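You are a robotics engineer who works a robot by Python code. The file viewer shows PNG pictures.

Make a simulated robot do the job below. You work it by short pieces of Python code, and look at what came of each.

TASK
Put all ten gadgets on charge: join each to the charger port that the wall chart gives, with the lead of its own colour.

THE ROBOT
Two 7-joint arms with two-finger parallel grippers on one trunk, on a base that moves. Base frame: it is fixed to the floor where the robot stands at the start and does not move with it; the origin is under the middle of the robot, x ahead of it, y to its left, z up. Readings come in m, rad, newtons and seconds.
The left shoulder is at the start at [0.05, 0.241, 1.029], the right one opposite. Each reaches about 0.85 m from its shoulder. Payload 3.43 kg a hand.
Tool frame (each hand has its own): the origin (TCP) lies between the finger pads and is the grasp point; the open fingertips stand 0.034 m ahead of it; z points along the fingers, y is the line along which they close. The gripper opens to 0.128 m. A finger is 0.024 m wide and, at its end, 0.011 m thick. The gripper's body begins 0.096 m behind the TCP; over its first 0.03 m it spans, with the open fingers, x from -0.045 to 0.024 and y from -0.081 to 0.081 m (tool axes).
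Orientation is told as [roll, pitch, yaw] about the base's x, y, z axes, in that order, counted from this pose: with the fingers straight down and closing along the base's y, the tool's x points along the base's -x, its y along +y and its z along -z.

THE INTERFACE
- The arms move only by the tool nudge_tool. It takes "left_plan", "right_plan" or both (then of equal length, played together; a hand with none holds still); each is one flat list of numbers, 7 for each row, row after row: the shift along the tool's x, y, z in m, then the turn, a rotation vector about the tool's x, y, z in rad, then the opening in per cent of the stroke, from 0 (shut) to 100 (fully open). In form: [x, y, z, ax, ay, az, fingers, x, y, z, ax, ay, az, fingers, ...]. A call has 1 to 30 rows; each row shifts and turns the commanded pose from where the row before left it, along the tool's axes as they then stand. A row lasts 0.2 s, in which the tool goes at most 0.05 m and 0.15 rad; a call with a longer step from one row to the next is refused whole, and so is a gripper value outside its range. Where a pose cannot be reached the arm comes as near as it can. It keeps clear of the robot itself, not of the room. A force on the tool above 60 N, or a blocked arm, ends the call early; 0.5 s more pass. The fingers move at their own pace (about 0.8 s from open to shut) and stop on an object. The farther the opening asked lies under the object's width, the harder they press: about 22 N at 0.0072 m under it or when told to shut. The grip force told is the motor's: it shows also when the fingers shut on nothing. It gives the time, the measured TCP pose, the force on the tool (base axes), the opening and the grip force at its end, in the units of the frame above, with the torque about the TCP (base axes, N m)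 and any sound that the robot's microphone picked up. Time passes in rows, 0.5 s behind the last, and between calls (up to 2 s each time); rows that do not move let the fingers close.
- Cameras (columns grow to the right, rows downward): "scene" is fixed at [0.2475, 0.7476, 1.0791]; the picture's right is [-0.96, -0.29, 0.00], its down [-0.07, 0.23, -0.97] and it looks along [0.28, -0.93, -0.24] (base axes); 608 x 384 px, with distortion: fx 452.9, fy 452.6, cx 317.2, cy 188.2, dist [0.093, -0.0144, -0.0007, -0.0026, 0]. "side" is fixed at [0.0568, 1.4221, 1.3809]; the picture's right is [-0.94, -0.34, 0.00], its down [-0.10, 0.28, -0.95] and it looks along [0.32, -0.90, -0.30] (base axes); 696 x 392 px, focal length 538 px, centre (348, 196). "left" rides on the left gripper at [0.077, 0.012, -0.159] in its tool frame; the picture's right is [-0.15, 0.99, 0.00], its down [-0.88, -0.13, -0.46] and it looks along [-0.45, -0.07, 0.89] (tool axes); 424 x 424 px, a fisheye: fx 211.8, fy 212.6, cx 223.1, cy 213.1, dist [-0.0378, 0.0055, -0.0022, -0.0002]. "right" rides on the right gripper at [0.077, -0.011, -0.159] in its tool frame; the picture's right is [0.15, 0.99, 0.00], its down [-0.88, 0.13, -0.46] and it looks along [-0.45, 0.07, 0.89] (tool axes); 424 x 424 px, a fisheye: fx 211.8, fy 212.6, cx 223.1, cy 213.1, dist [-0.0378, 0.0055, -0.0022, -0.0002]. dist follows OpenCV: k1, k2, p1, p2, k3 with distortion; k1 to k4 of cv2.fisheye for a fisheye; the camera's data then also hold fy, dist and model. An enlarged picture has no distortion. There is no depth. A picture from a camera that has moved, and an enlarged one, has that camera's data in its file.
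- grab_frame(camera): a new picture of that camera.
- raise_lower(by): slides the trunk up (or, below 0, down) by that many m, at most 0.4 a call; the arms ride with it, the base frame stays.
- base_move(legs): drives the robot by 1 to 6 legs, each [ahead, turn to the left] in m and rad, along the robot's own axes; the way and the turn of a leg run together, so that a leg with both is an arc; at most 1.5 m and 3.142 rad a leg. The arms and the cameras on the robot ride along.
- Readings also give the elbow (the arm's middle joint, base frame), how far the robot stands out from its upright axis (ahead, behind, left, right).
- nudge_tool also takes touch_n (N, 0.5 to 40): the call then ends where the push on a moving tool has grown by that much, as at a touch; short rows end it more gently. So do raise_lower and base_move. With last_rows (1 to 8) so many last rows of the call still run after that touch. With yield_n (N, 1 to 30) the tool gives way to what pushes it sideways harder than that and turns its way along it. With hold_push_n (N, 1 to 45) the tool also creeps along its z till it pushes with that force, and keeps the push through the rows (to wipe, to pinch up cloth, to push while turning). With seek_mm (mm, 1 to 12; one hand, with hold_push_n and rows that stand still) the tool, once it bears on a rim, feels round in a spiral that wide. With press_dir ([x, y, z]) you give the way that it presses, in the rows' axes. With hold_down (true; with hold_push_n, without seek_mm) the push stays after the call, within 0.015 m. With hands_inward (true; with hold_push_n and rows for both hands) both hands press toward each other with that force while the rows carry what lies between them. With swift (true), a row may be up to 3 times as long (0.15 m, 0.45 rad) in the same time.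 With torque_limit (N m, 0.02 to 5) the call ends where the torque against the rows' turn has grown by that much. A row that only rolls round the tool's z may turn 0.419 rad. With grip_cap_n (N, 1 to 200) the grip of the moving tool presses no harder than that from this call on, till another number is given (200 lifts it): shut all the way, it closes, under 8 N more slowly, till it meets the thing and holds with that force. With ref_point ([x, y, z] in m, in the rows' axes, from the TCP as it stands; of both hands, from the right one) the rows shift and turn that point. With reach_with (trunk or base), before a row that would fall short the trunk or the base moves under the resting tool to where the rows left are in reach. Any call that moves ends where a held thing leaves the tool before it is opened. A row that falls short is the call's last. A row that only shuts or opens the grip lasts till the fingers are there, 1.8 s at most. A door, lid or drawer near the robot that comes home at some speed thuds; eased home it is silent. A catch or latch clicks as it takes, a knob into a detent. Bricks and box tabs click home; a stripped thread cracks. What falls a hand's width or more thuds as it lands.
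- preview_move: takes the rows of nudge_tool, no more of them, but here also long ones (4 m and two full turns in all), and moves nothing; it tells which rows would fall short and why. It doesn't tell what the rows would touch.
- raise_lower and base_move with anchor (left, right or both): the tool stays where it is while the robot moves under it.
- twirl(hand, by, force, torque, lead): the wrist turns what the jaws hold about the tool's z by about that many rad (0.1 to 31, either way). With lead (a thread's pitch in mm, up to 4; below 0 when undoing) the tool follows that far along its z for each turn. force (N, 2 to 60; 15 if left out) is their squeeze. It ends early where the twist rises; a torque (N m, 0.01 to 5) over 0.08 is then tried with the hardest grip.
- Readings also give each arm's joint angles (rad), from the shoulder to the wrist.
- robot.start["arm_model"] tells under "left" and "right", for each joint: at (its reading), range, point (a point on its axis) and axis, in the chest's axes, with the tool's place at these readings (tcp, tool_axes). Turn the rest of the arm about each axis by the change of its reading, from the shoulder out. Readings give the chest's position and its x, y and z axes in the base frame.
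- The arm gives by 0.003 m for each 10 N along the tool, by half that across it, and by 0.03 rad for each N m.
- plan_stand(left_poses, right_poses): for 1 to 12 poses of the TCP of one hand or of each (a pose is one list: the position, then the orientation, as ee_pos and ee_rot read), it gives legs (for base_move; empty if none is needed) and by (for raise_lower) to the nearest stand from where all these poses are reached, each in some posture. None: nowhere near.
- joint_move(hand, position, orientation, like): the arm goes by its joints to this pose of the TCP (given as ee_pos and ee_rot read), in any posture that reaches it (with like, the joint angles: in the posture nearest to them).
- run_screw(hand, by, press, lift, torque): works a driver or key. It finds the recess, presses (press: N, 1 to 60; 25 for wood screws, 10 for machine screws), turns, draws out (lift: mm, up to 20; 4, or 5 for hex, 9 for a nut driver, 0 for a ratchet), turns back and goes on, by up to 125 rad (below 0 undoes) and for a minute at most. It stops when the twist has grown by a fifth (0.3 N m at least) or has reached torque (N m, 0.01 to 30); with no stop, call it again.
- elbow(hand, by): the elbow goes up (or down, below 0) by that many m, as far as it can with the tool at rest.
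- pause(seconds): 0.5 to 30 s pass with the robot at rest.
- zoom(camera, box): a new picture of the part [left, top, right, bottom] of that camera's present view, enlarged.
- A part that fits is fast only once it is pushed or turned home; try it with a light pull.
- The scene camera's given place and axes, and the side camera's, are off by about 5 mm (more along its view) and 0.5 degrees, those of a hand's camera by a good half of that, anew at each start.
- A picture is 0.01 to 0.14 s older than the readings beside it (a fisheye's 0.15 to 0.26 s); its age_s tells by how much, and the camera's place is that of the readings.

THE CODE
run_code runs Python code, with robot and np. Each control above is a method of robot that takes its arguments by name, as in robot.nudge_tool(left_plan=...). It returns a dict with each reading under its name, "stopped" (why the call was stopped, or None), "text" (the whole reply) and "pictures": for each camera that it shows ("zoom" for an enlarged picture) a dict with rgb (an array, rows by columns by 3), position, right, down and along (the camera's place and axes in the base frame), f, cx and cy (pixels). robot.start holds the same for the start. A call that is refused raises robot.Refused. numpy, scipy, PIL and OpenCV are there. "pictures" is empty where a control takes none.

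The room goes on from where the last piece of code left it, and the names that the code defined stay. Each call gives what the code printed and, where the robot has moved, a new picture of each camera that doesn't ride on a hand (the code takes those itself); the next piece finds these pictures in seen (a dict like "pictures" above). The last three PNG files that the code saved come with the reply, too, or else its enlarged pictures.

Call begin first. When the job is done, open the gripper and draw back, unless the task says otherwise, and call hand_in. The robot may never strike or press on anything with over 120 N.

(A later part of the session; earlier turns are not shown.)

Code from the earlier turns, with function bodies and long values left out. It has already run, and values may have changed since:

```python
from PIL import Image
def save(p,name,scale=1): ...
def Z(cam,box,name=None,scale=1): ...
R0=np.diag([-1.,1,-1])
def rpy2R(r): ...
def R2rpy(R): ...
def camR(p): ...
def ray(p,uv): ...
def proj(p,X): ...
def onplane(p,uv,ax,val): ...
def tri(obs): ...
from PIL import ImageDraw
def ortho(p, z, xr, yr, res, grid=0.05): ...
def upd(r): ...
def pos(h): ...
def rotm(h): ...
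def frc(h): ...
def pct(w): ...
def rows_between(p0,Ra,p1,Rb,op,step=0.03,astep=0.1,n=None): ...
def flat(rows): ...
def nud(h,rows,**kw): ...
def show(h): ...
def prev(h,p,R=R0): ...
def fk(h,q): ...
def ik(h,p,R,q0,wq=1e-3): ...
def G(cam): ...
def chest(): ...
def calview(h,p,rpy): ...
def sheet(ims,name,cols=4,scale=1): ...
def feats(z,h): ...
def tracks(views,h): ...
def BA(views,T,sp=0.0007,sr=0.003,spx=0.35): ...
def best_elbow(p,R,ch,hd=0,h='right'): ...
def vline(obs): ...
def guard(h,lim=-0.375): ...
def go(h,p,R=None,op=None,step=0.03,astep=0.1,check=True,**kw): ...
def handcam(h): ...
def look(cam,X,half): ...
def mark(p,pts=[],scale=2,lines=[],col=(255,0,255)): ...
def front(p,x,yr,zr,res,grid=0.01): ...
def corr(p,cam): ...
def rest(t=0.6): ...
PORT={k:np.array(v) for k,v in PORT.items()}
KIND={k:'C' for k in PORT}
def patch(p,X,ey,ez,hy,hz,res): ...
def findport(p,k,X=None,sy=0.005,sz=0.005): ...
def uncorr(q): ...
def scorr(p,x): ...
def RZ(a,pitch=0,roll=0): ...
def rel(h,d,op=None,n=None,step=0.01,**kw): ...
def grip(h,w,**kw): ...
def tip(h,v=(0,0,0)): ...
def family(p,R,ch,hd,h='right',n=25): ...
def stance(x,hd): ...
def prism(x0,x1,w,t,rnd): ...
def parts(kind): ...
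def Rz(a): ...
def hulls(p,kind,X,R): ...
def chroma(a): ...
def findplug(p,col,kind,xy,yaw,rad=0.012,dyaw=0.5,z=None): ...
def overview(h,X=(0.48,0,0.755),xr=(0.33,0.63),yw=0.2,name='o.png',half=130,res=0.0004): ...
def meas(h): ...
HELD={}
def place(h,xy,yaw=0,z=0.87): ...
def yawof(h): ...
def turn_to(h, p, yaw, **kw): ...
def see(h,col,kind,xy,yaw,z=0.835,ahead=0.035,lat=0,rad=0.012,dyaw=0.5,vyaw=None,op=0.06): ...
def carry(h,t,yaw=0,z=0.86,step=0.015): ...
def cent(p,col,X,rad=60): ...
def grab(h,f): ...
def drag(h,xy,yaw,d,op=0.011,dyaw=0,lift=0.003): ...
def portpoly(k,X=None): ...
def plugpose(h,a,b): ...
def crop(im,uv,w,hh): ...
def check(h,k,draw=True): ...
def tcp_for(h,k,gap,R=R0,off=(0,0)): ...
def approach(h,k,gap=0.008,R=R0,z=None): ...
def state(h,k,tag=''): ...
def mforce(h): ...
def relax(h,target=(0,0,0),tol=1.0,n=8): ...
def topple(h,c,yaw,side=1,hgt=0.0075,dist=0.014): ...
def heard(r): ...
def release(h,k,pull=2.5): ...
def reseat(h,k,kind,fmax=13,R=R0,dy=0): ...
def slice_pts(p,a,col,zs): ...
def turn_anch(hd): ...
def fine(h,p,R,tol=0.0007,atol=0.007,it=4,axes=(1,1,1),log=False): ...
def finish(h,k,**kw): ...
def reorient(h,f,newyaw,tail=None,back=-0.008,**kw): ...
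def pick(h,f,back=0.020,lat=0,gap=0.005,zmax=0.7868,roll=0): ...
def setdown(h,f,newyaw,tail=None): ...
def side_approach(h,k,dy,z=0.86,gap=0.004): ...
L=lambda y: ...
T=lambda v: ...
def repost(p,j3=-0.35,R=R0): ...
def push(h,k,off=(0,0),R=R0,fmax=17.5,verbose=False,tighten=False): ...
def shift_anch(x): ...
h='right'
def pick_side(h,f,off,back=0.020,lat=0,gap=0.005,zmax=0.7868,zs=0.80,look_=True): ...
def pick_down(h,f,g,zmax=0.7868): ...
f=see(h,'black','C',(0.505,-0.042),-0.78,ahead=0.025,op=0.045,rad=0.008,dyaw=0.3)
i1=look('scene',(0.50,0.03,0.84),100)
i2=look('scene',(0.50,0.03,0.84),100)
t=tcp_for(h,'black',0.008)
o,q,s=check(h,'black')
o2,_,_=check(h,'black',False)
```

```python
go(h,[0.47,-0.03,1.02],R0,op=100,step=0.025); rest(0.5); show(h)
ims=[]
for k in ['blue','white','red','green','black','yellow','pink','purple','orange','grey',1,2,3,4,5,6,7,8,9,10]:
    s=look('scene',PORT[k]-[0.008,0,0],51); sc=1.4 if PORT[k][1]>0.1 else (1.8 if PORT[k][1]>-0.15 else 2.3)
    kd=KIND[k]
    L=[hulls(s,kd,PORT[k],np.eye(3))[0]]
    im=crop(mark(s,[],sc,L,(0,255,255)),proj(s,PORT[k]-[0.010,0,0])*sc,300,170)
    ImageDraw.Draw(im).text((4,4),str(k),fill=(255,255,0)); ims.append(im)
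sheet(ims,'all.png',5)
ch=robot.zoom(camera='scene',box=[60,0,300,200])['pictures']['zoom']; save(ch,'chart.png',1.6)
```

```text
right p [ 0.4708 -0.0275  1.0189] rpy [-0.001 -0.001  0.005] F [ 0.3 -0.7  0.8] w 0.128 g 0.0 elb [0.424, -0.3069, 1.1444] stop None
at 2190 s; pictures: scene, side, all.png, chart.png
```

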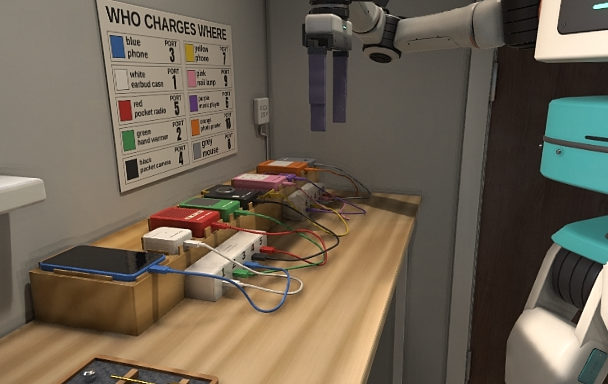

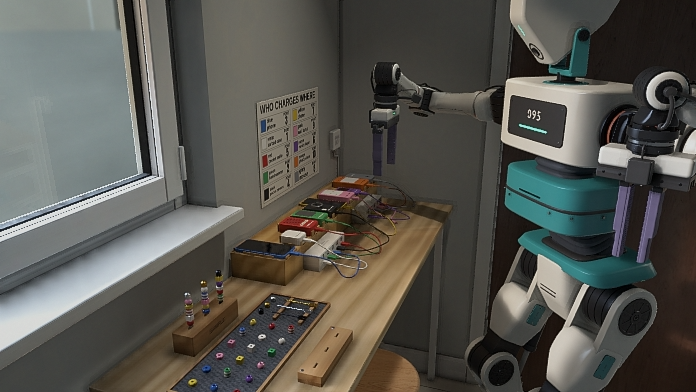

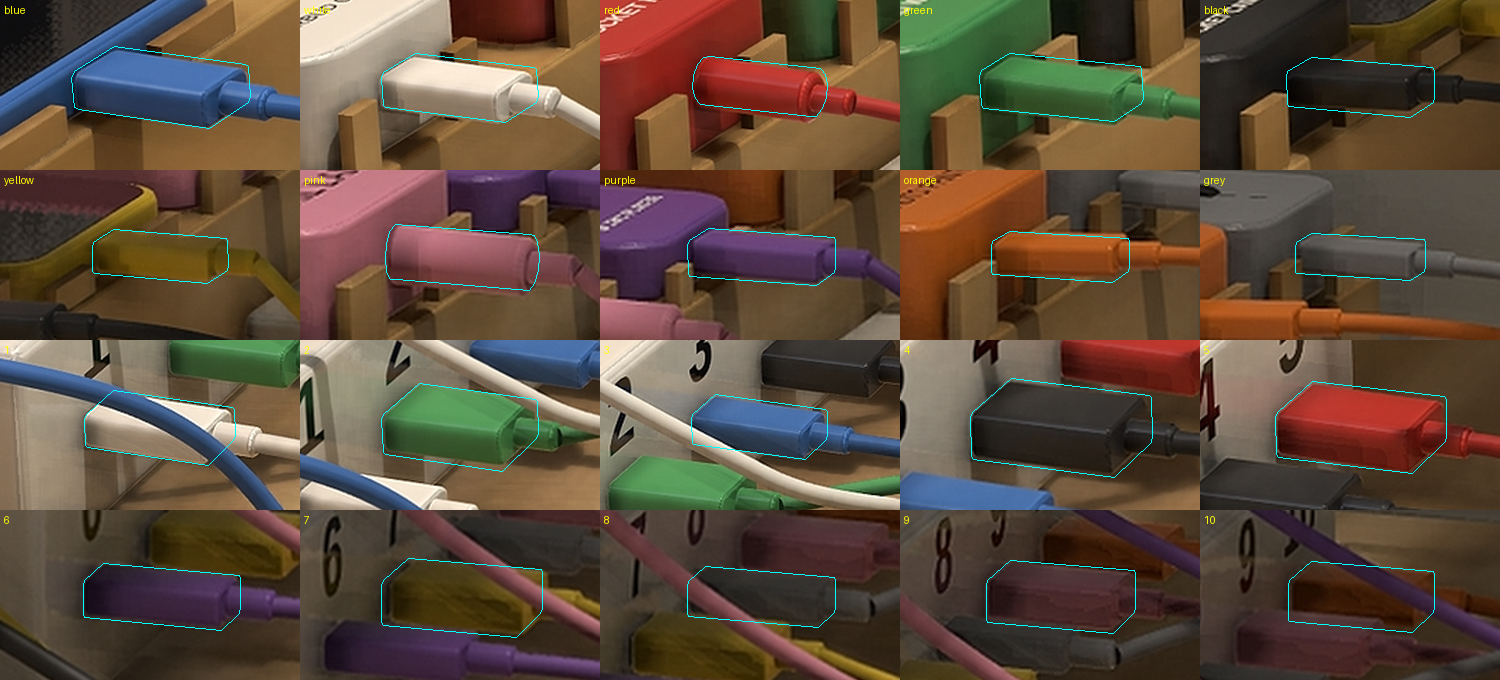

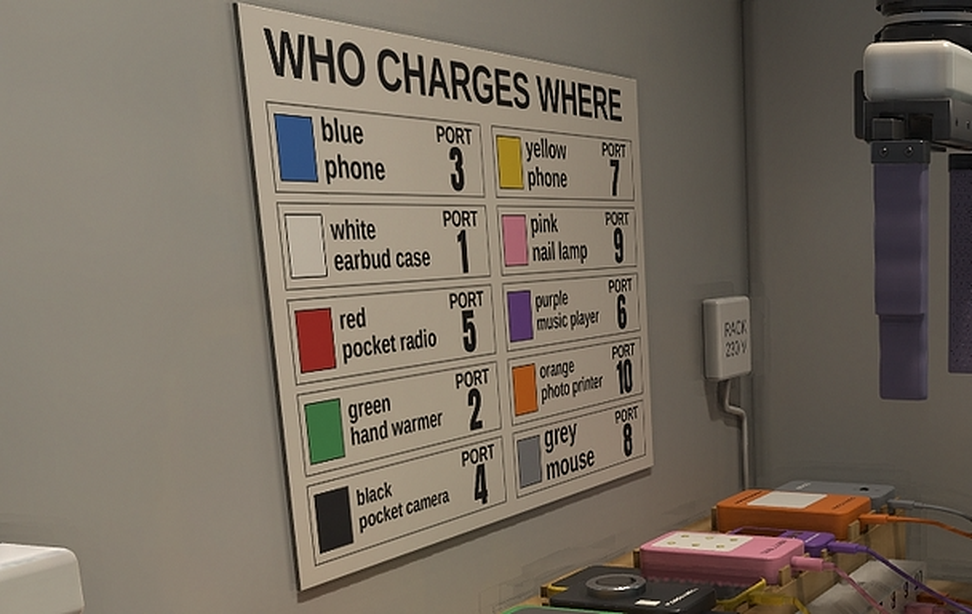

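```python
go(h,[0.48,0.10,1.02],R0,op=pct(0.06),step=0.025); rest(0.5)
ims=[]
for cam,half,sc in (('scene',51,4),('side',58,5)):
    s=look(cam,PORT[7]-[0.008,0,0],half)
    for L in ([],[hulls(s,KIND[k],PORT[k],np.eye(3))[0] for k in (6,7,8)]):
        ims.append(crop(mark(s,[],sc,L,(0,255,255)),proj(s,PORT[7]-[0.010,0,0])*sc,620,420))
sheet(ims,'p7.png',2)
```

```text
at 2192 s; pictures: scene, side, p7.png
```

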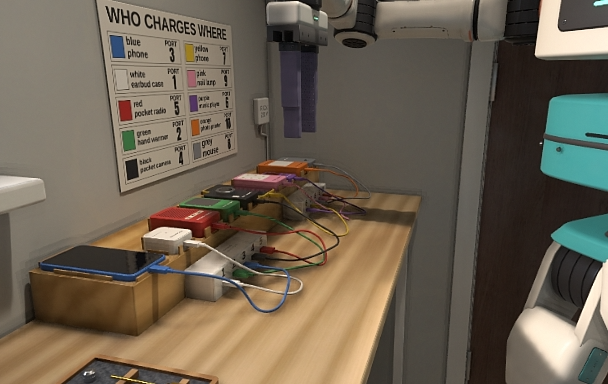

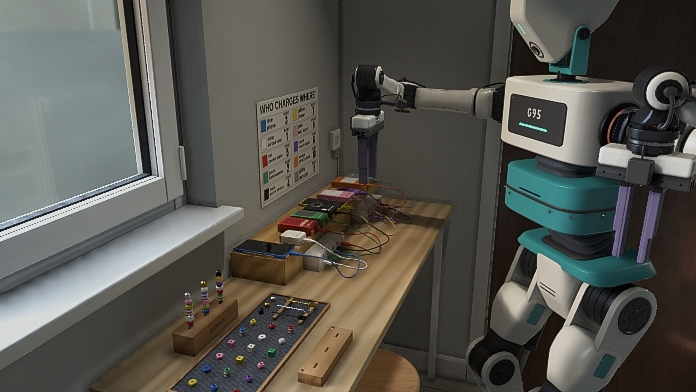

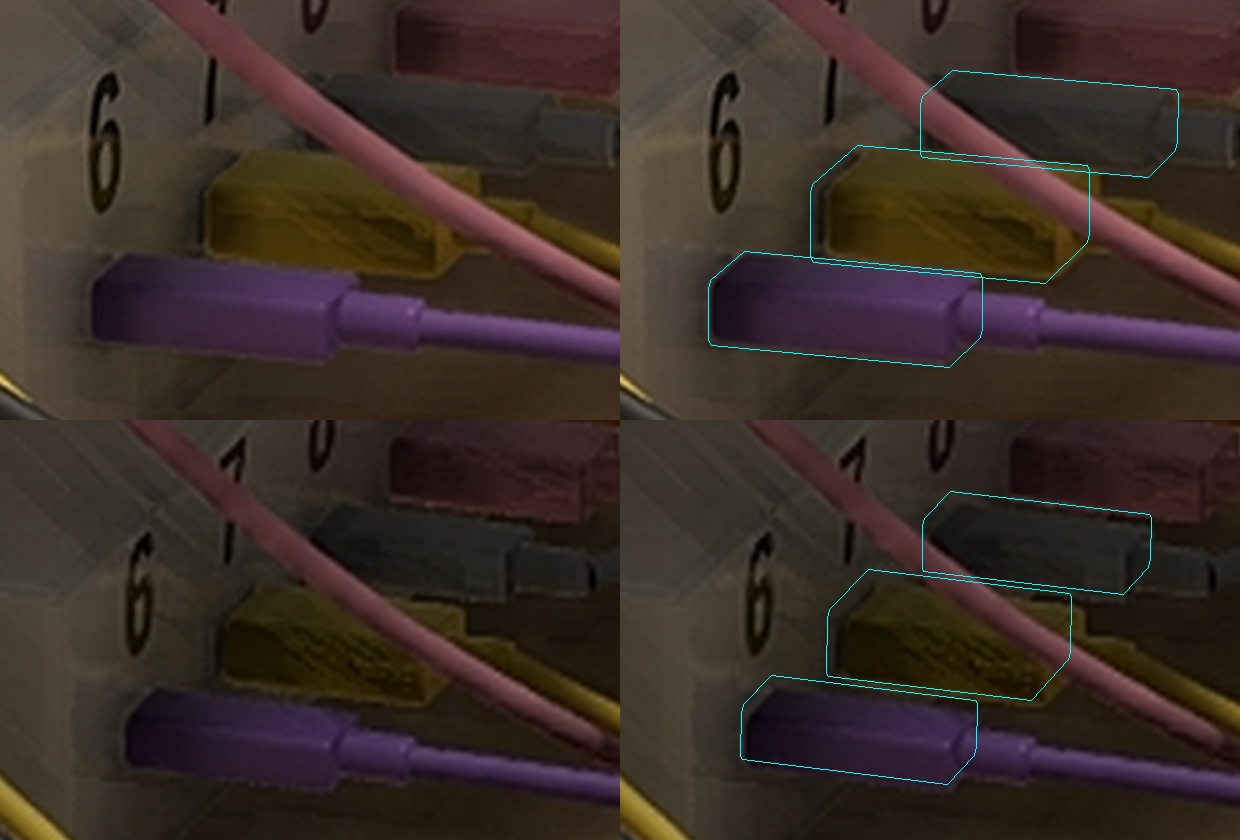

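```python
go(h,[0.48,-0.05,0.93],R0,step=0.025)
r=upd(robot.raise_lower(by=float(1.228-chest()[0][2]),anchor='right')); print(r['stopped'],r['chest position'])
turn_anch(0)
shift_anch(-0.008)
go(h,[0.545,-0.245,0.89],R0,op=pct(0.0205),step=0.025); show(h)
HELD[h]=dict(o=np.array([-0.0205,0,0.030]),kind='A',col='yellow')
t=PORT[7]+[-0.0013,-0.0006,0]-R0@HELD[h]['o']; print(t)
go(h,[t[0],-0.246,0.8145],R0,step=0.008)
go(h,[t[0],t[1],0.8135],R0,step=0.003); fine(h,[t[0],t[1],0.813],R0,tol=0.0007); show(h)
sheet([look(h,(0.555,-0.237,0.775),45),look('scene',(0.555,-0.237,0.785),51)],'s18.png',2)
```

```text
None [-0.0364, 0.0008, 1.2285]
None [-0.0375, 0.0007, 0.004]
right p [ 0.4779 -0.055   0.9323] rpy [-0.005 -0.003 -0.008] F [-0.2 -0.5 -0.5] w 0.0601 g 0.0 elb [0.3116, -0.3055, 1.172] stop None
None [-0.0083, 0.0004, 1.2256] [0.3374, -0.322, 1.1674]
elbow [0.3061, -0.3953, 1.1634] -> [0.2879, -0.3643, 1.0814]
elbow [0.2834, -0.3834, 1.0886] -> [0.2677, -0.2993, 1.0212]
right p [ 0.5452 -0.2444  0.8886] rpy [0.004 0.    0.   ] F [-0.1  0.2  0.2] w 0.0199 g 0.2 elb [0.2677, -0.2993, 1.0212] stop None
[ 0.5522 -0.2375  0.801 ]
right p [ 0.553  -0.2371  0.8131] rpy [-0.003  0.    -0.001] F [-0.3 -0.5  0.4] w 0.0199 g 0.1 elb [0.2593, -0.2867, 1.0088] stop None
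at 2213 s; pictures: scene, side, s18.png
```

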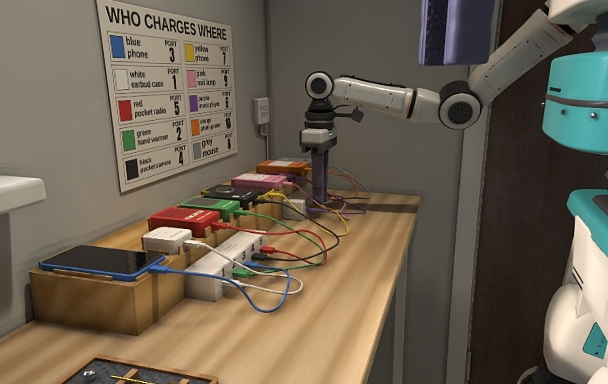

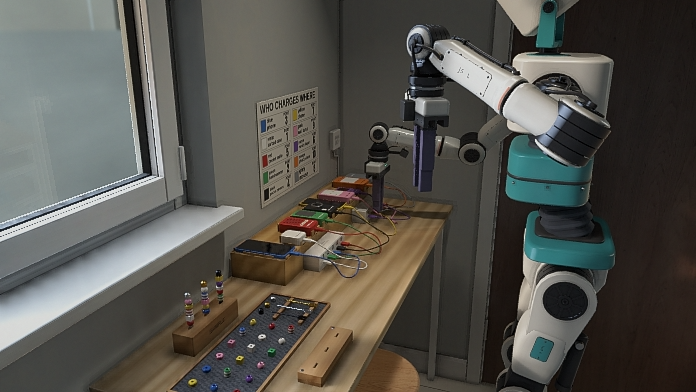

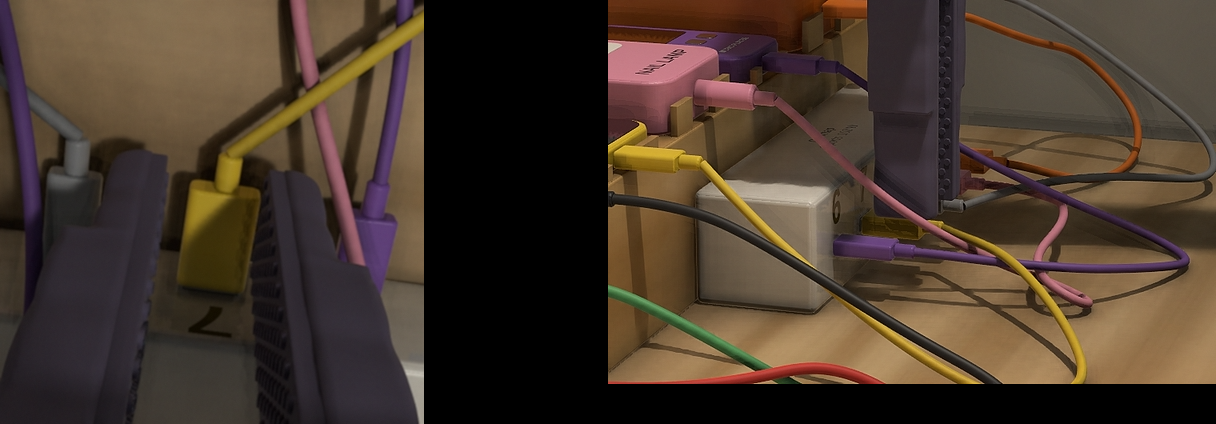

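```python
r=rel(h,[0,0,-0.012],step=0.002,touch_n=3); show(h)
grip(h,0); relax(h); show(h); log=[]
i0=look(h,PORT[7]-[0.006,0,0],36)
for i in range(12):
    r=rel(h,[0.0016,0,0],step=0.0008); a,b=meas(h); e=plugpose(h,a,b)[0]-PORT[7]; F=frc(h); s=heard(r)
    log.append('(%.1f,%.1f,%.1f|%.0f,%.0f,%.0f%s)'%(*(e*1e3),*F,' '+s[0][7:] if s else ''))
    if F[0]<-14.5: break
print(' '.join(log))
i1=look(h,PORT[7]-[0.006,0,0],36)
s=look('scene',PORT[7]-[0.008,0,0],51)
i2=crop(mark(s,[],3,[hulls(s,KIND[k],PORT[k],np.eye(3))[0] for k in (6,7)],(0,255,255)),proj(s,PORT[7]-[0.010,0,0])*3,424,424)
sheet([i0,i1,i2],'s19.png',3)
```

```text
right p [ 0.5531 -0.2382  0.8016] rpy [-0.001  0.    -0.001] F [-0.5 -0.4  1.6] w 0.0199 g 0.1 elb [0.2601, -0.2897, 1.0067] stop None
right p [ 0.5529 -0.238   0.8015] rpy [-0.001  0.    -0.001] F [-1.2  0.9  0.1] w 0.0152 g 21.6 elb [0.2568, -0.2878, 1.0058] stop None
(-0.8,-1.0,0.4|-5,1,2) (-0.5,-0.5,0.0|-8,-0,2) (1.6,-0.0,0.4|-11,1,6) (1.3,0.1,-0.2|-12,0,6) (1.7,-0.7,0.2|-15,1,5)
at 2219 s; pictures: scene, side, s19.png
```

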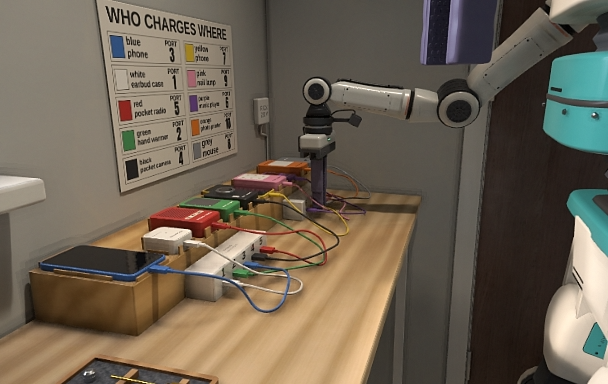

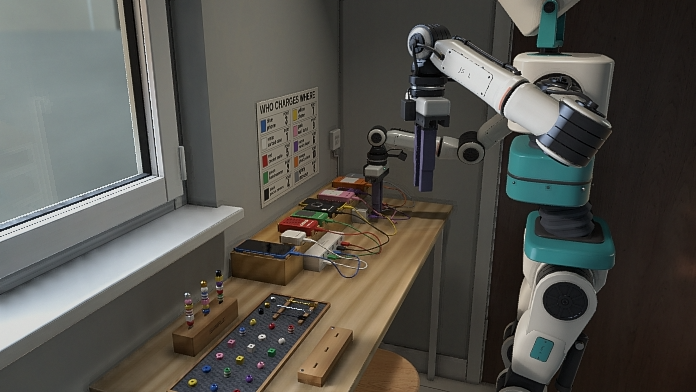

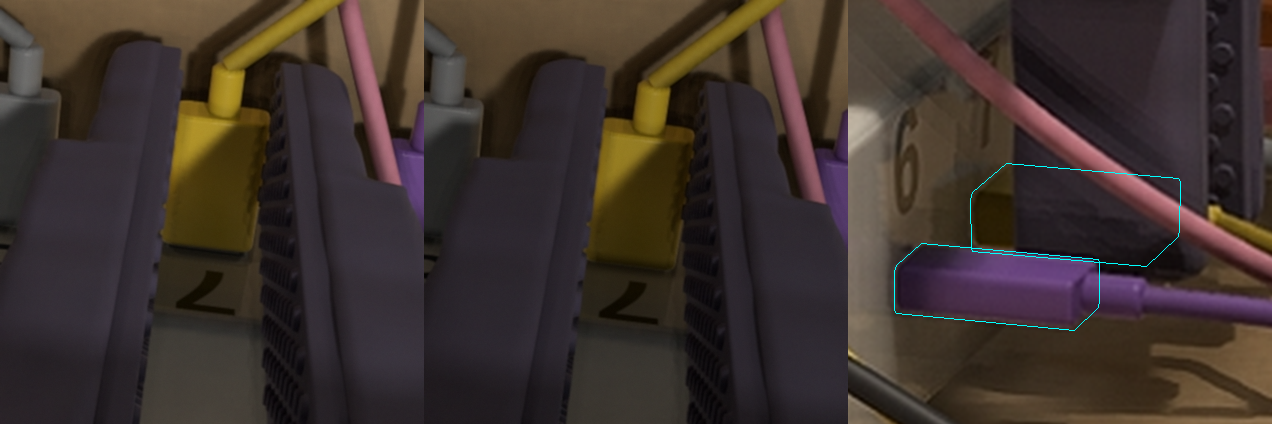

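```python
release(h,7,pull=2.0); show(h)
go(h,[0.53,-0.22,0.92],R0,step=0.02)
go(h,[0.47,-0.15,0.98],R0,op=100,step=0.025); show(h)
stance(-0.25,0); rest(1.0); show(h); show('left')
def seats(keys,name):
    ims=[]
    for k in keys:
        s=look('scene',PORT[k]-[0.008,0,0],51); d=np.linalg.norm(PORT[k]-s['position']); sc=2.9*d
        L=[hulls(s,KIND[k],PORT[k],np.eye(3))[0]]
        im=crop(mark(s,[],sc,L,(0,255,255)),proj(s,PORT[k]-[0.011,0,0])*sc,290,190)
        im=Image.fromarray((255*(np.asarray(im)/255.)**0.75).astype(np.uint8))
        ImageDraw.Draw(im).text((4,4),str(k),fill=(255,255,0)); ims.append(im)
    sheet(ims,name,5,1.15)
seats(['blue','white','red','green','black','yellow','pink','purple','orange','grey',1,2,3,4,5,6,7,8,9,10],'all2.png')
```

```text
pull test F 2.4 moved 0.2 mm []
right p [ 0.5483 -0.2394  0.8662] rpy [0. 0. 0.] F [-0.4 -0.1  0. ] w 0.0198 g 0.0 elb [0.2658, -0.2957, 1.0137] stop None
right p [ 0.4709 -0.1496  0.9777] rpy [ 0.    -0.003 -0.001] F [-0.7 -0.8  1. ] w 0.128 g 0.1 elb [0.2958, -0.3595, 1.0921] stop None
stance [-0.24, -0.0019, 0.001] [-0.2442, -0.0006, 1.2257]
right p [ 0.2348 -0.1525  0.9778] rpy [ 0.    -0.001 -0.005] F [-0.3  0.1 -1.2] w 0.128 g 0.1 elb [0.06, -0.3639, 1.0924] stop None
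left p [0.0284 0.4341 1.114 ] rpy [-0.001  0.005  0.504] F [-1.4  0.2 -0.2] w 0.0254 g 0.0 elb [-0.2159, 0.5512, 1.2287] stop None
at 2240 s; pictures: scene, side, all2.png
```

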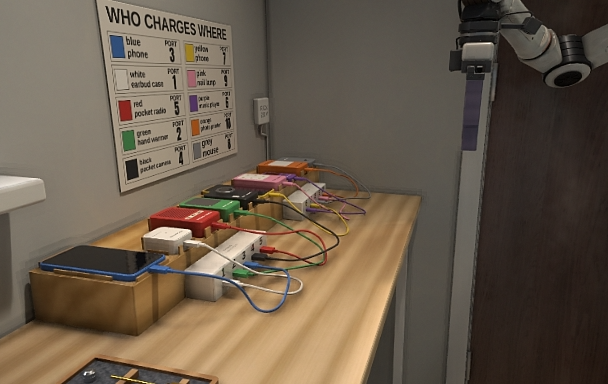

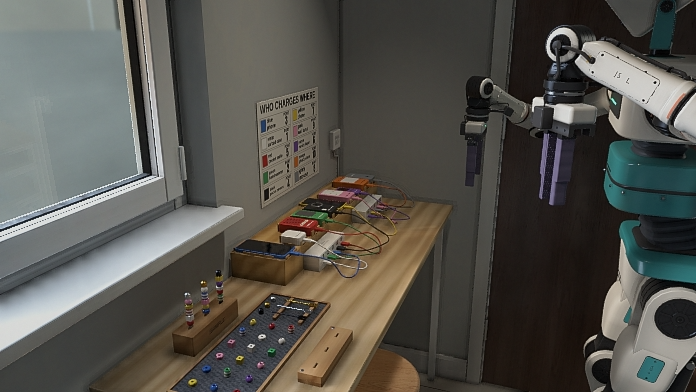

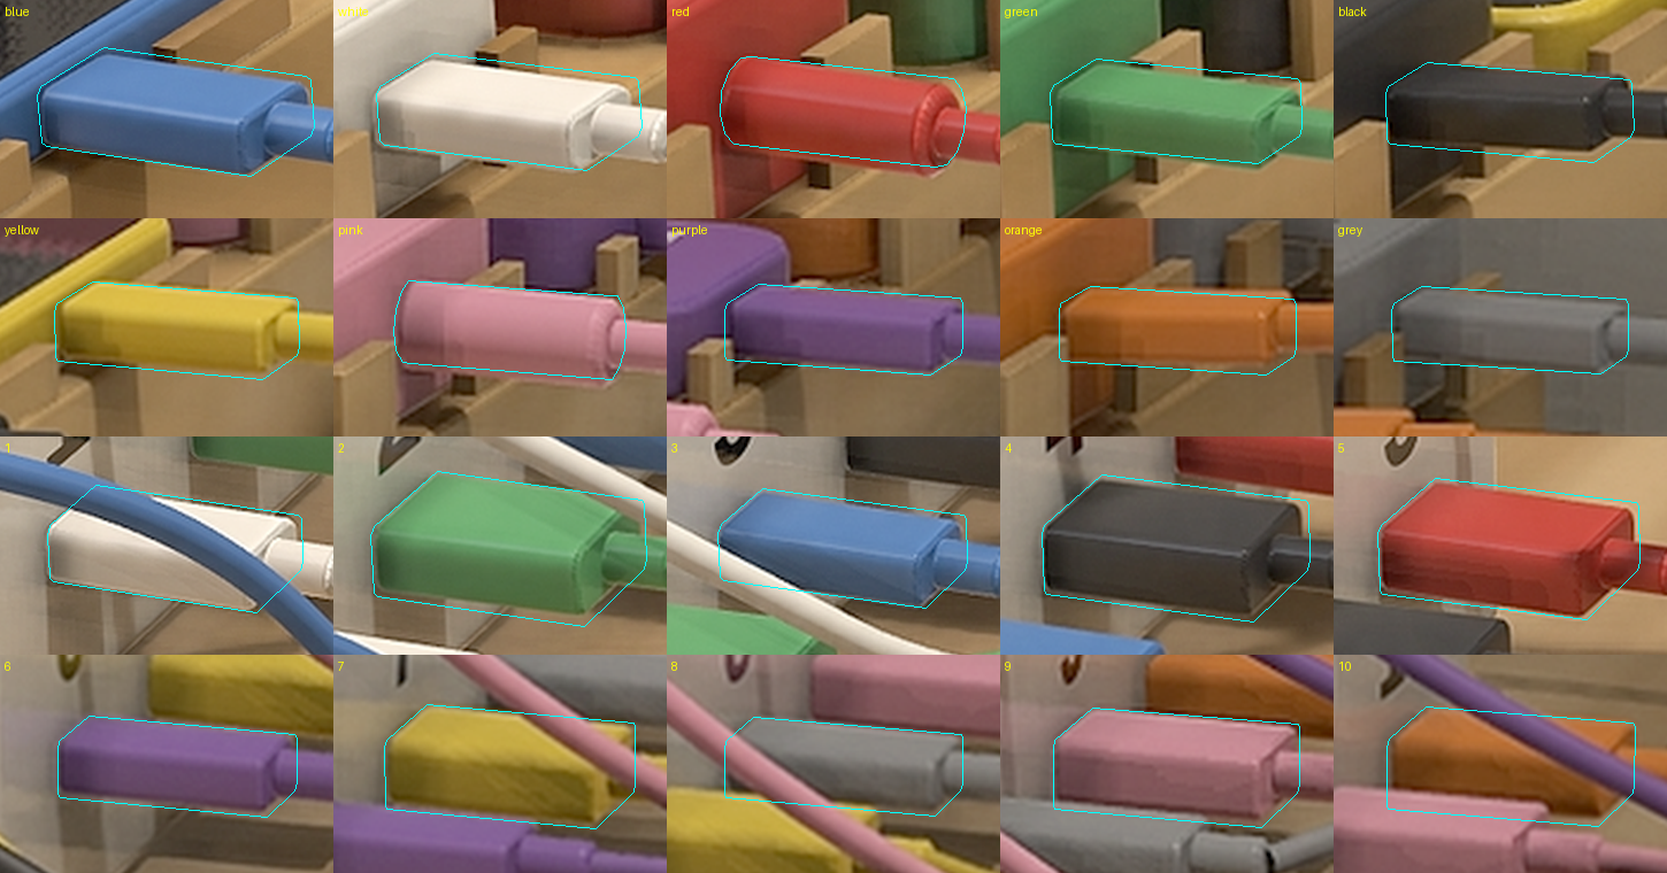

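```python
upd(robot.nudge_tool(left_plan=[0,0,0,0,0,0,100])); r=rest(5); print(heard(r))
a=robot.start['pictures']; 
n1=robot.grab_frame(camera='side')['pictures']['side']; n2=robot.grab_frame(camera='scene')['pictures']['scene']
sheet([a['side'],n1,a['scene'],n2],'cmp.png',2,1.25)
sheet([look('scene',(0.57,0.14,0.80),95),look('scene',(0.56,-0.25,0.80),60)],'fin.png',2,1.3)
```

```text
[]
at 2246 s; pictures: scene, side, cmp.png, fin.png
```

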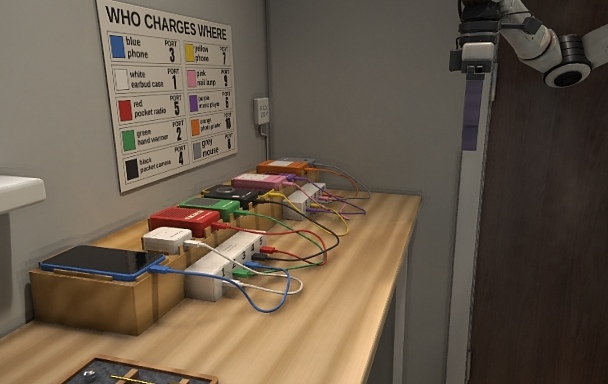

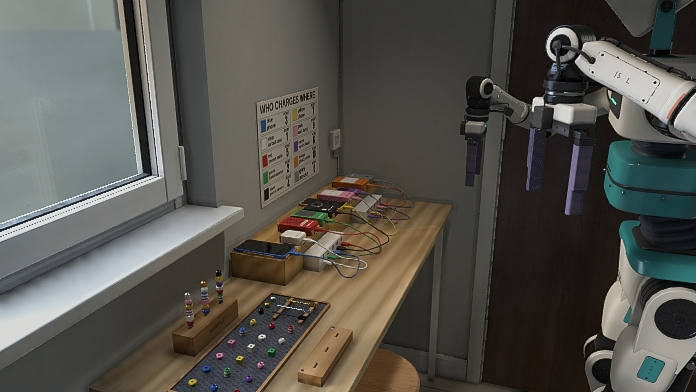

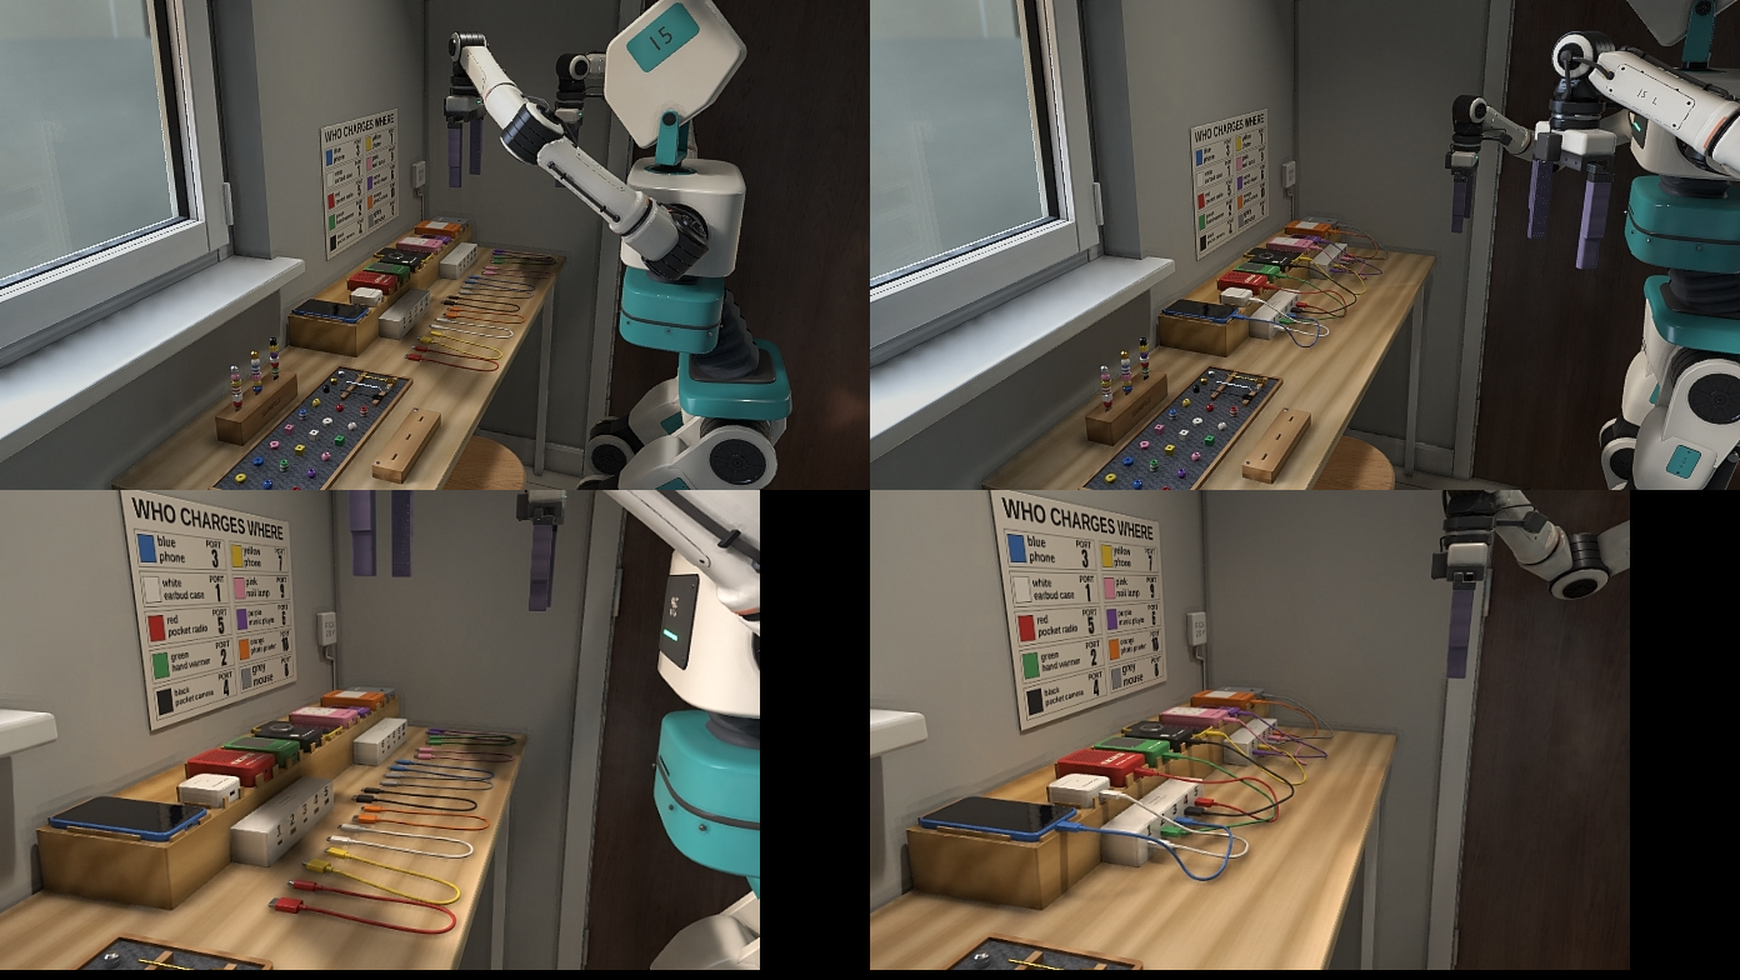

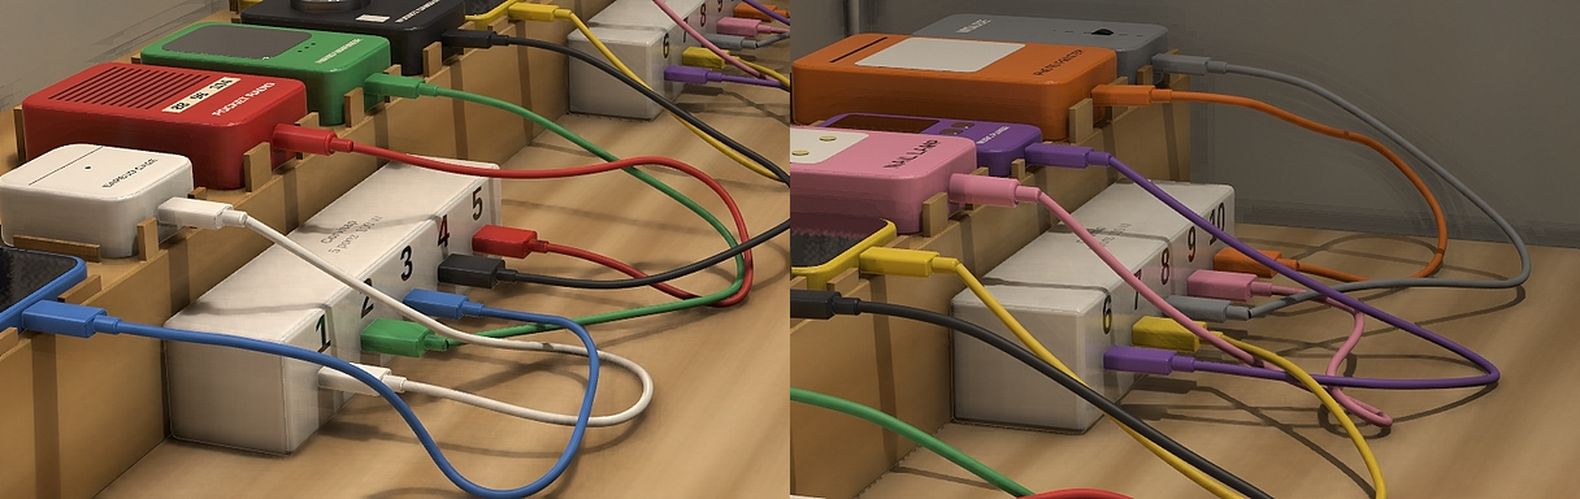

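Request:
hand_in()

```text
Handed in.
```

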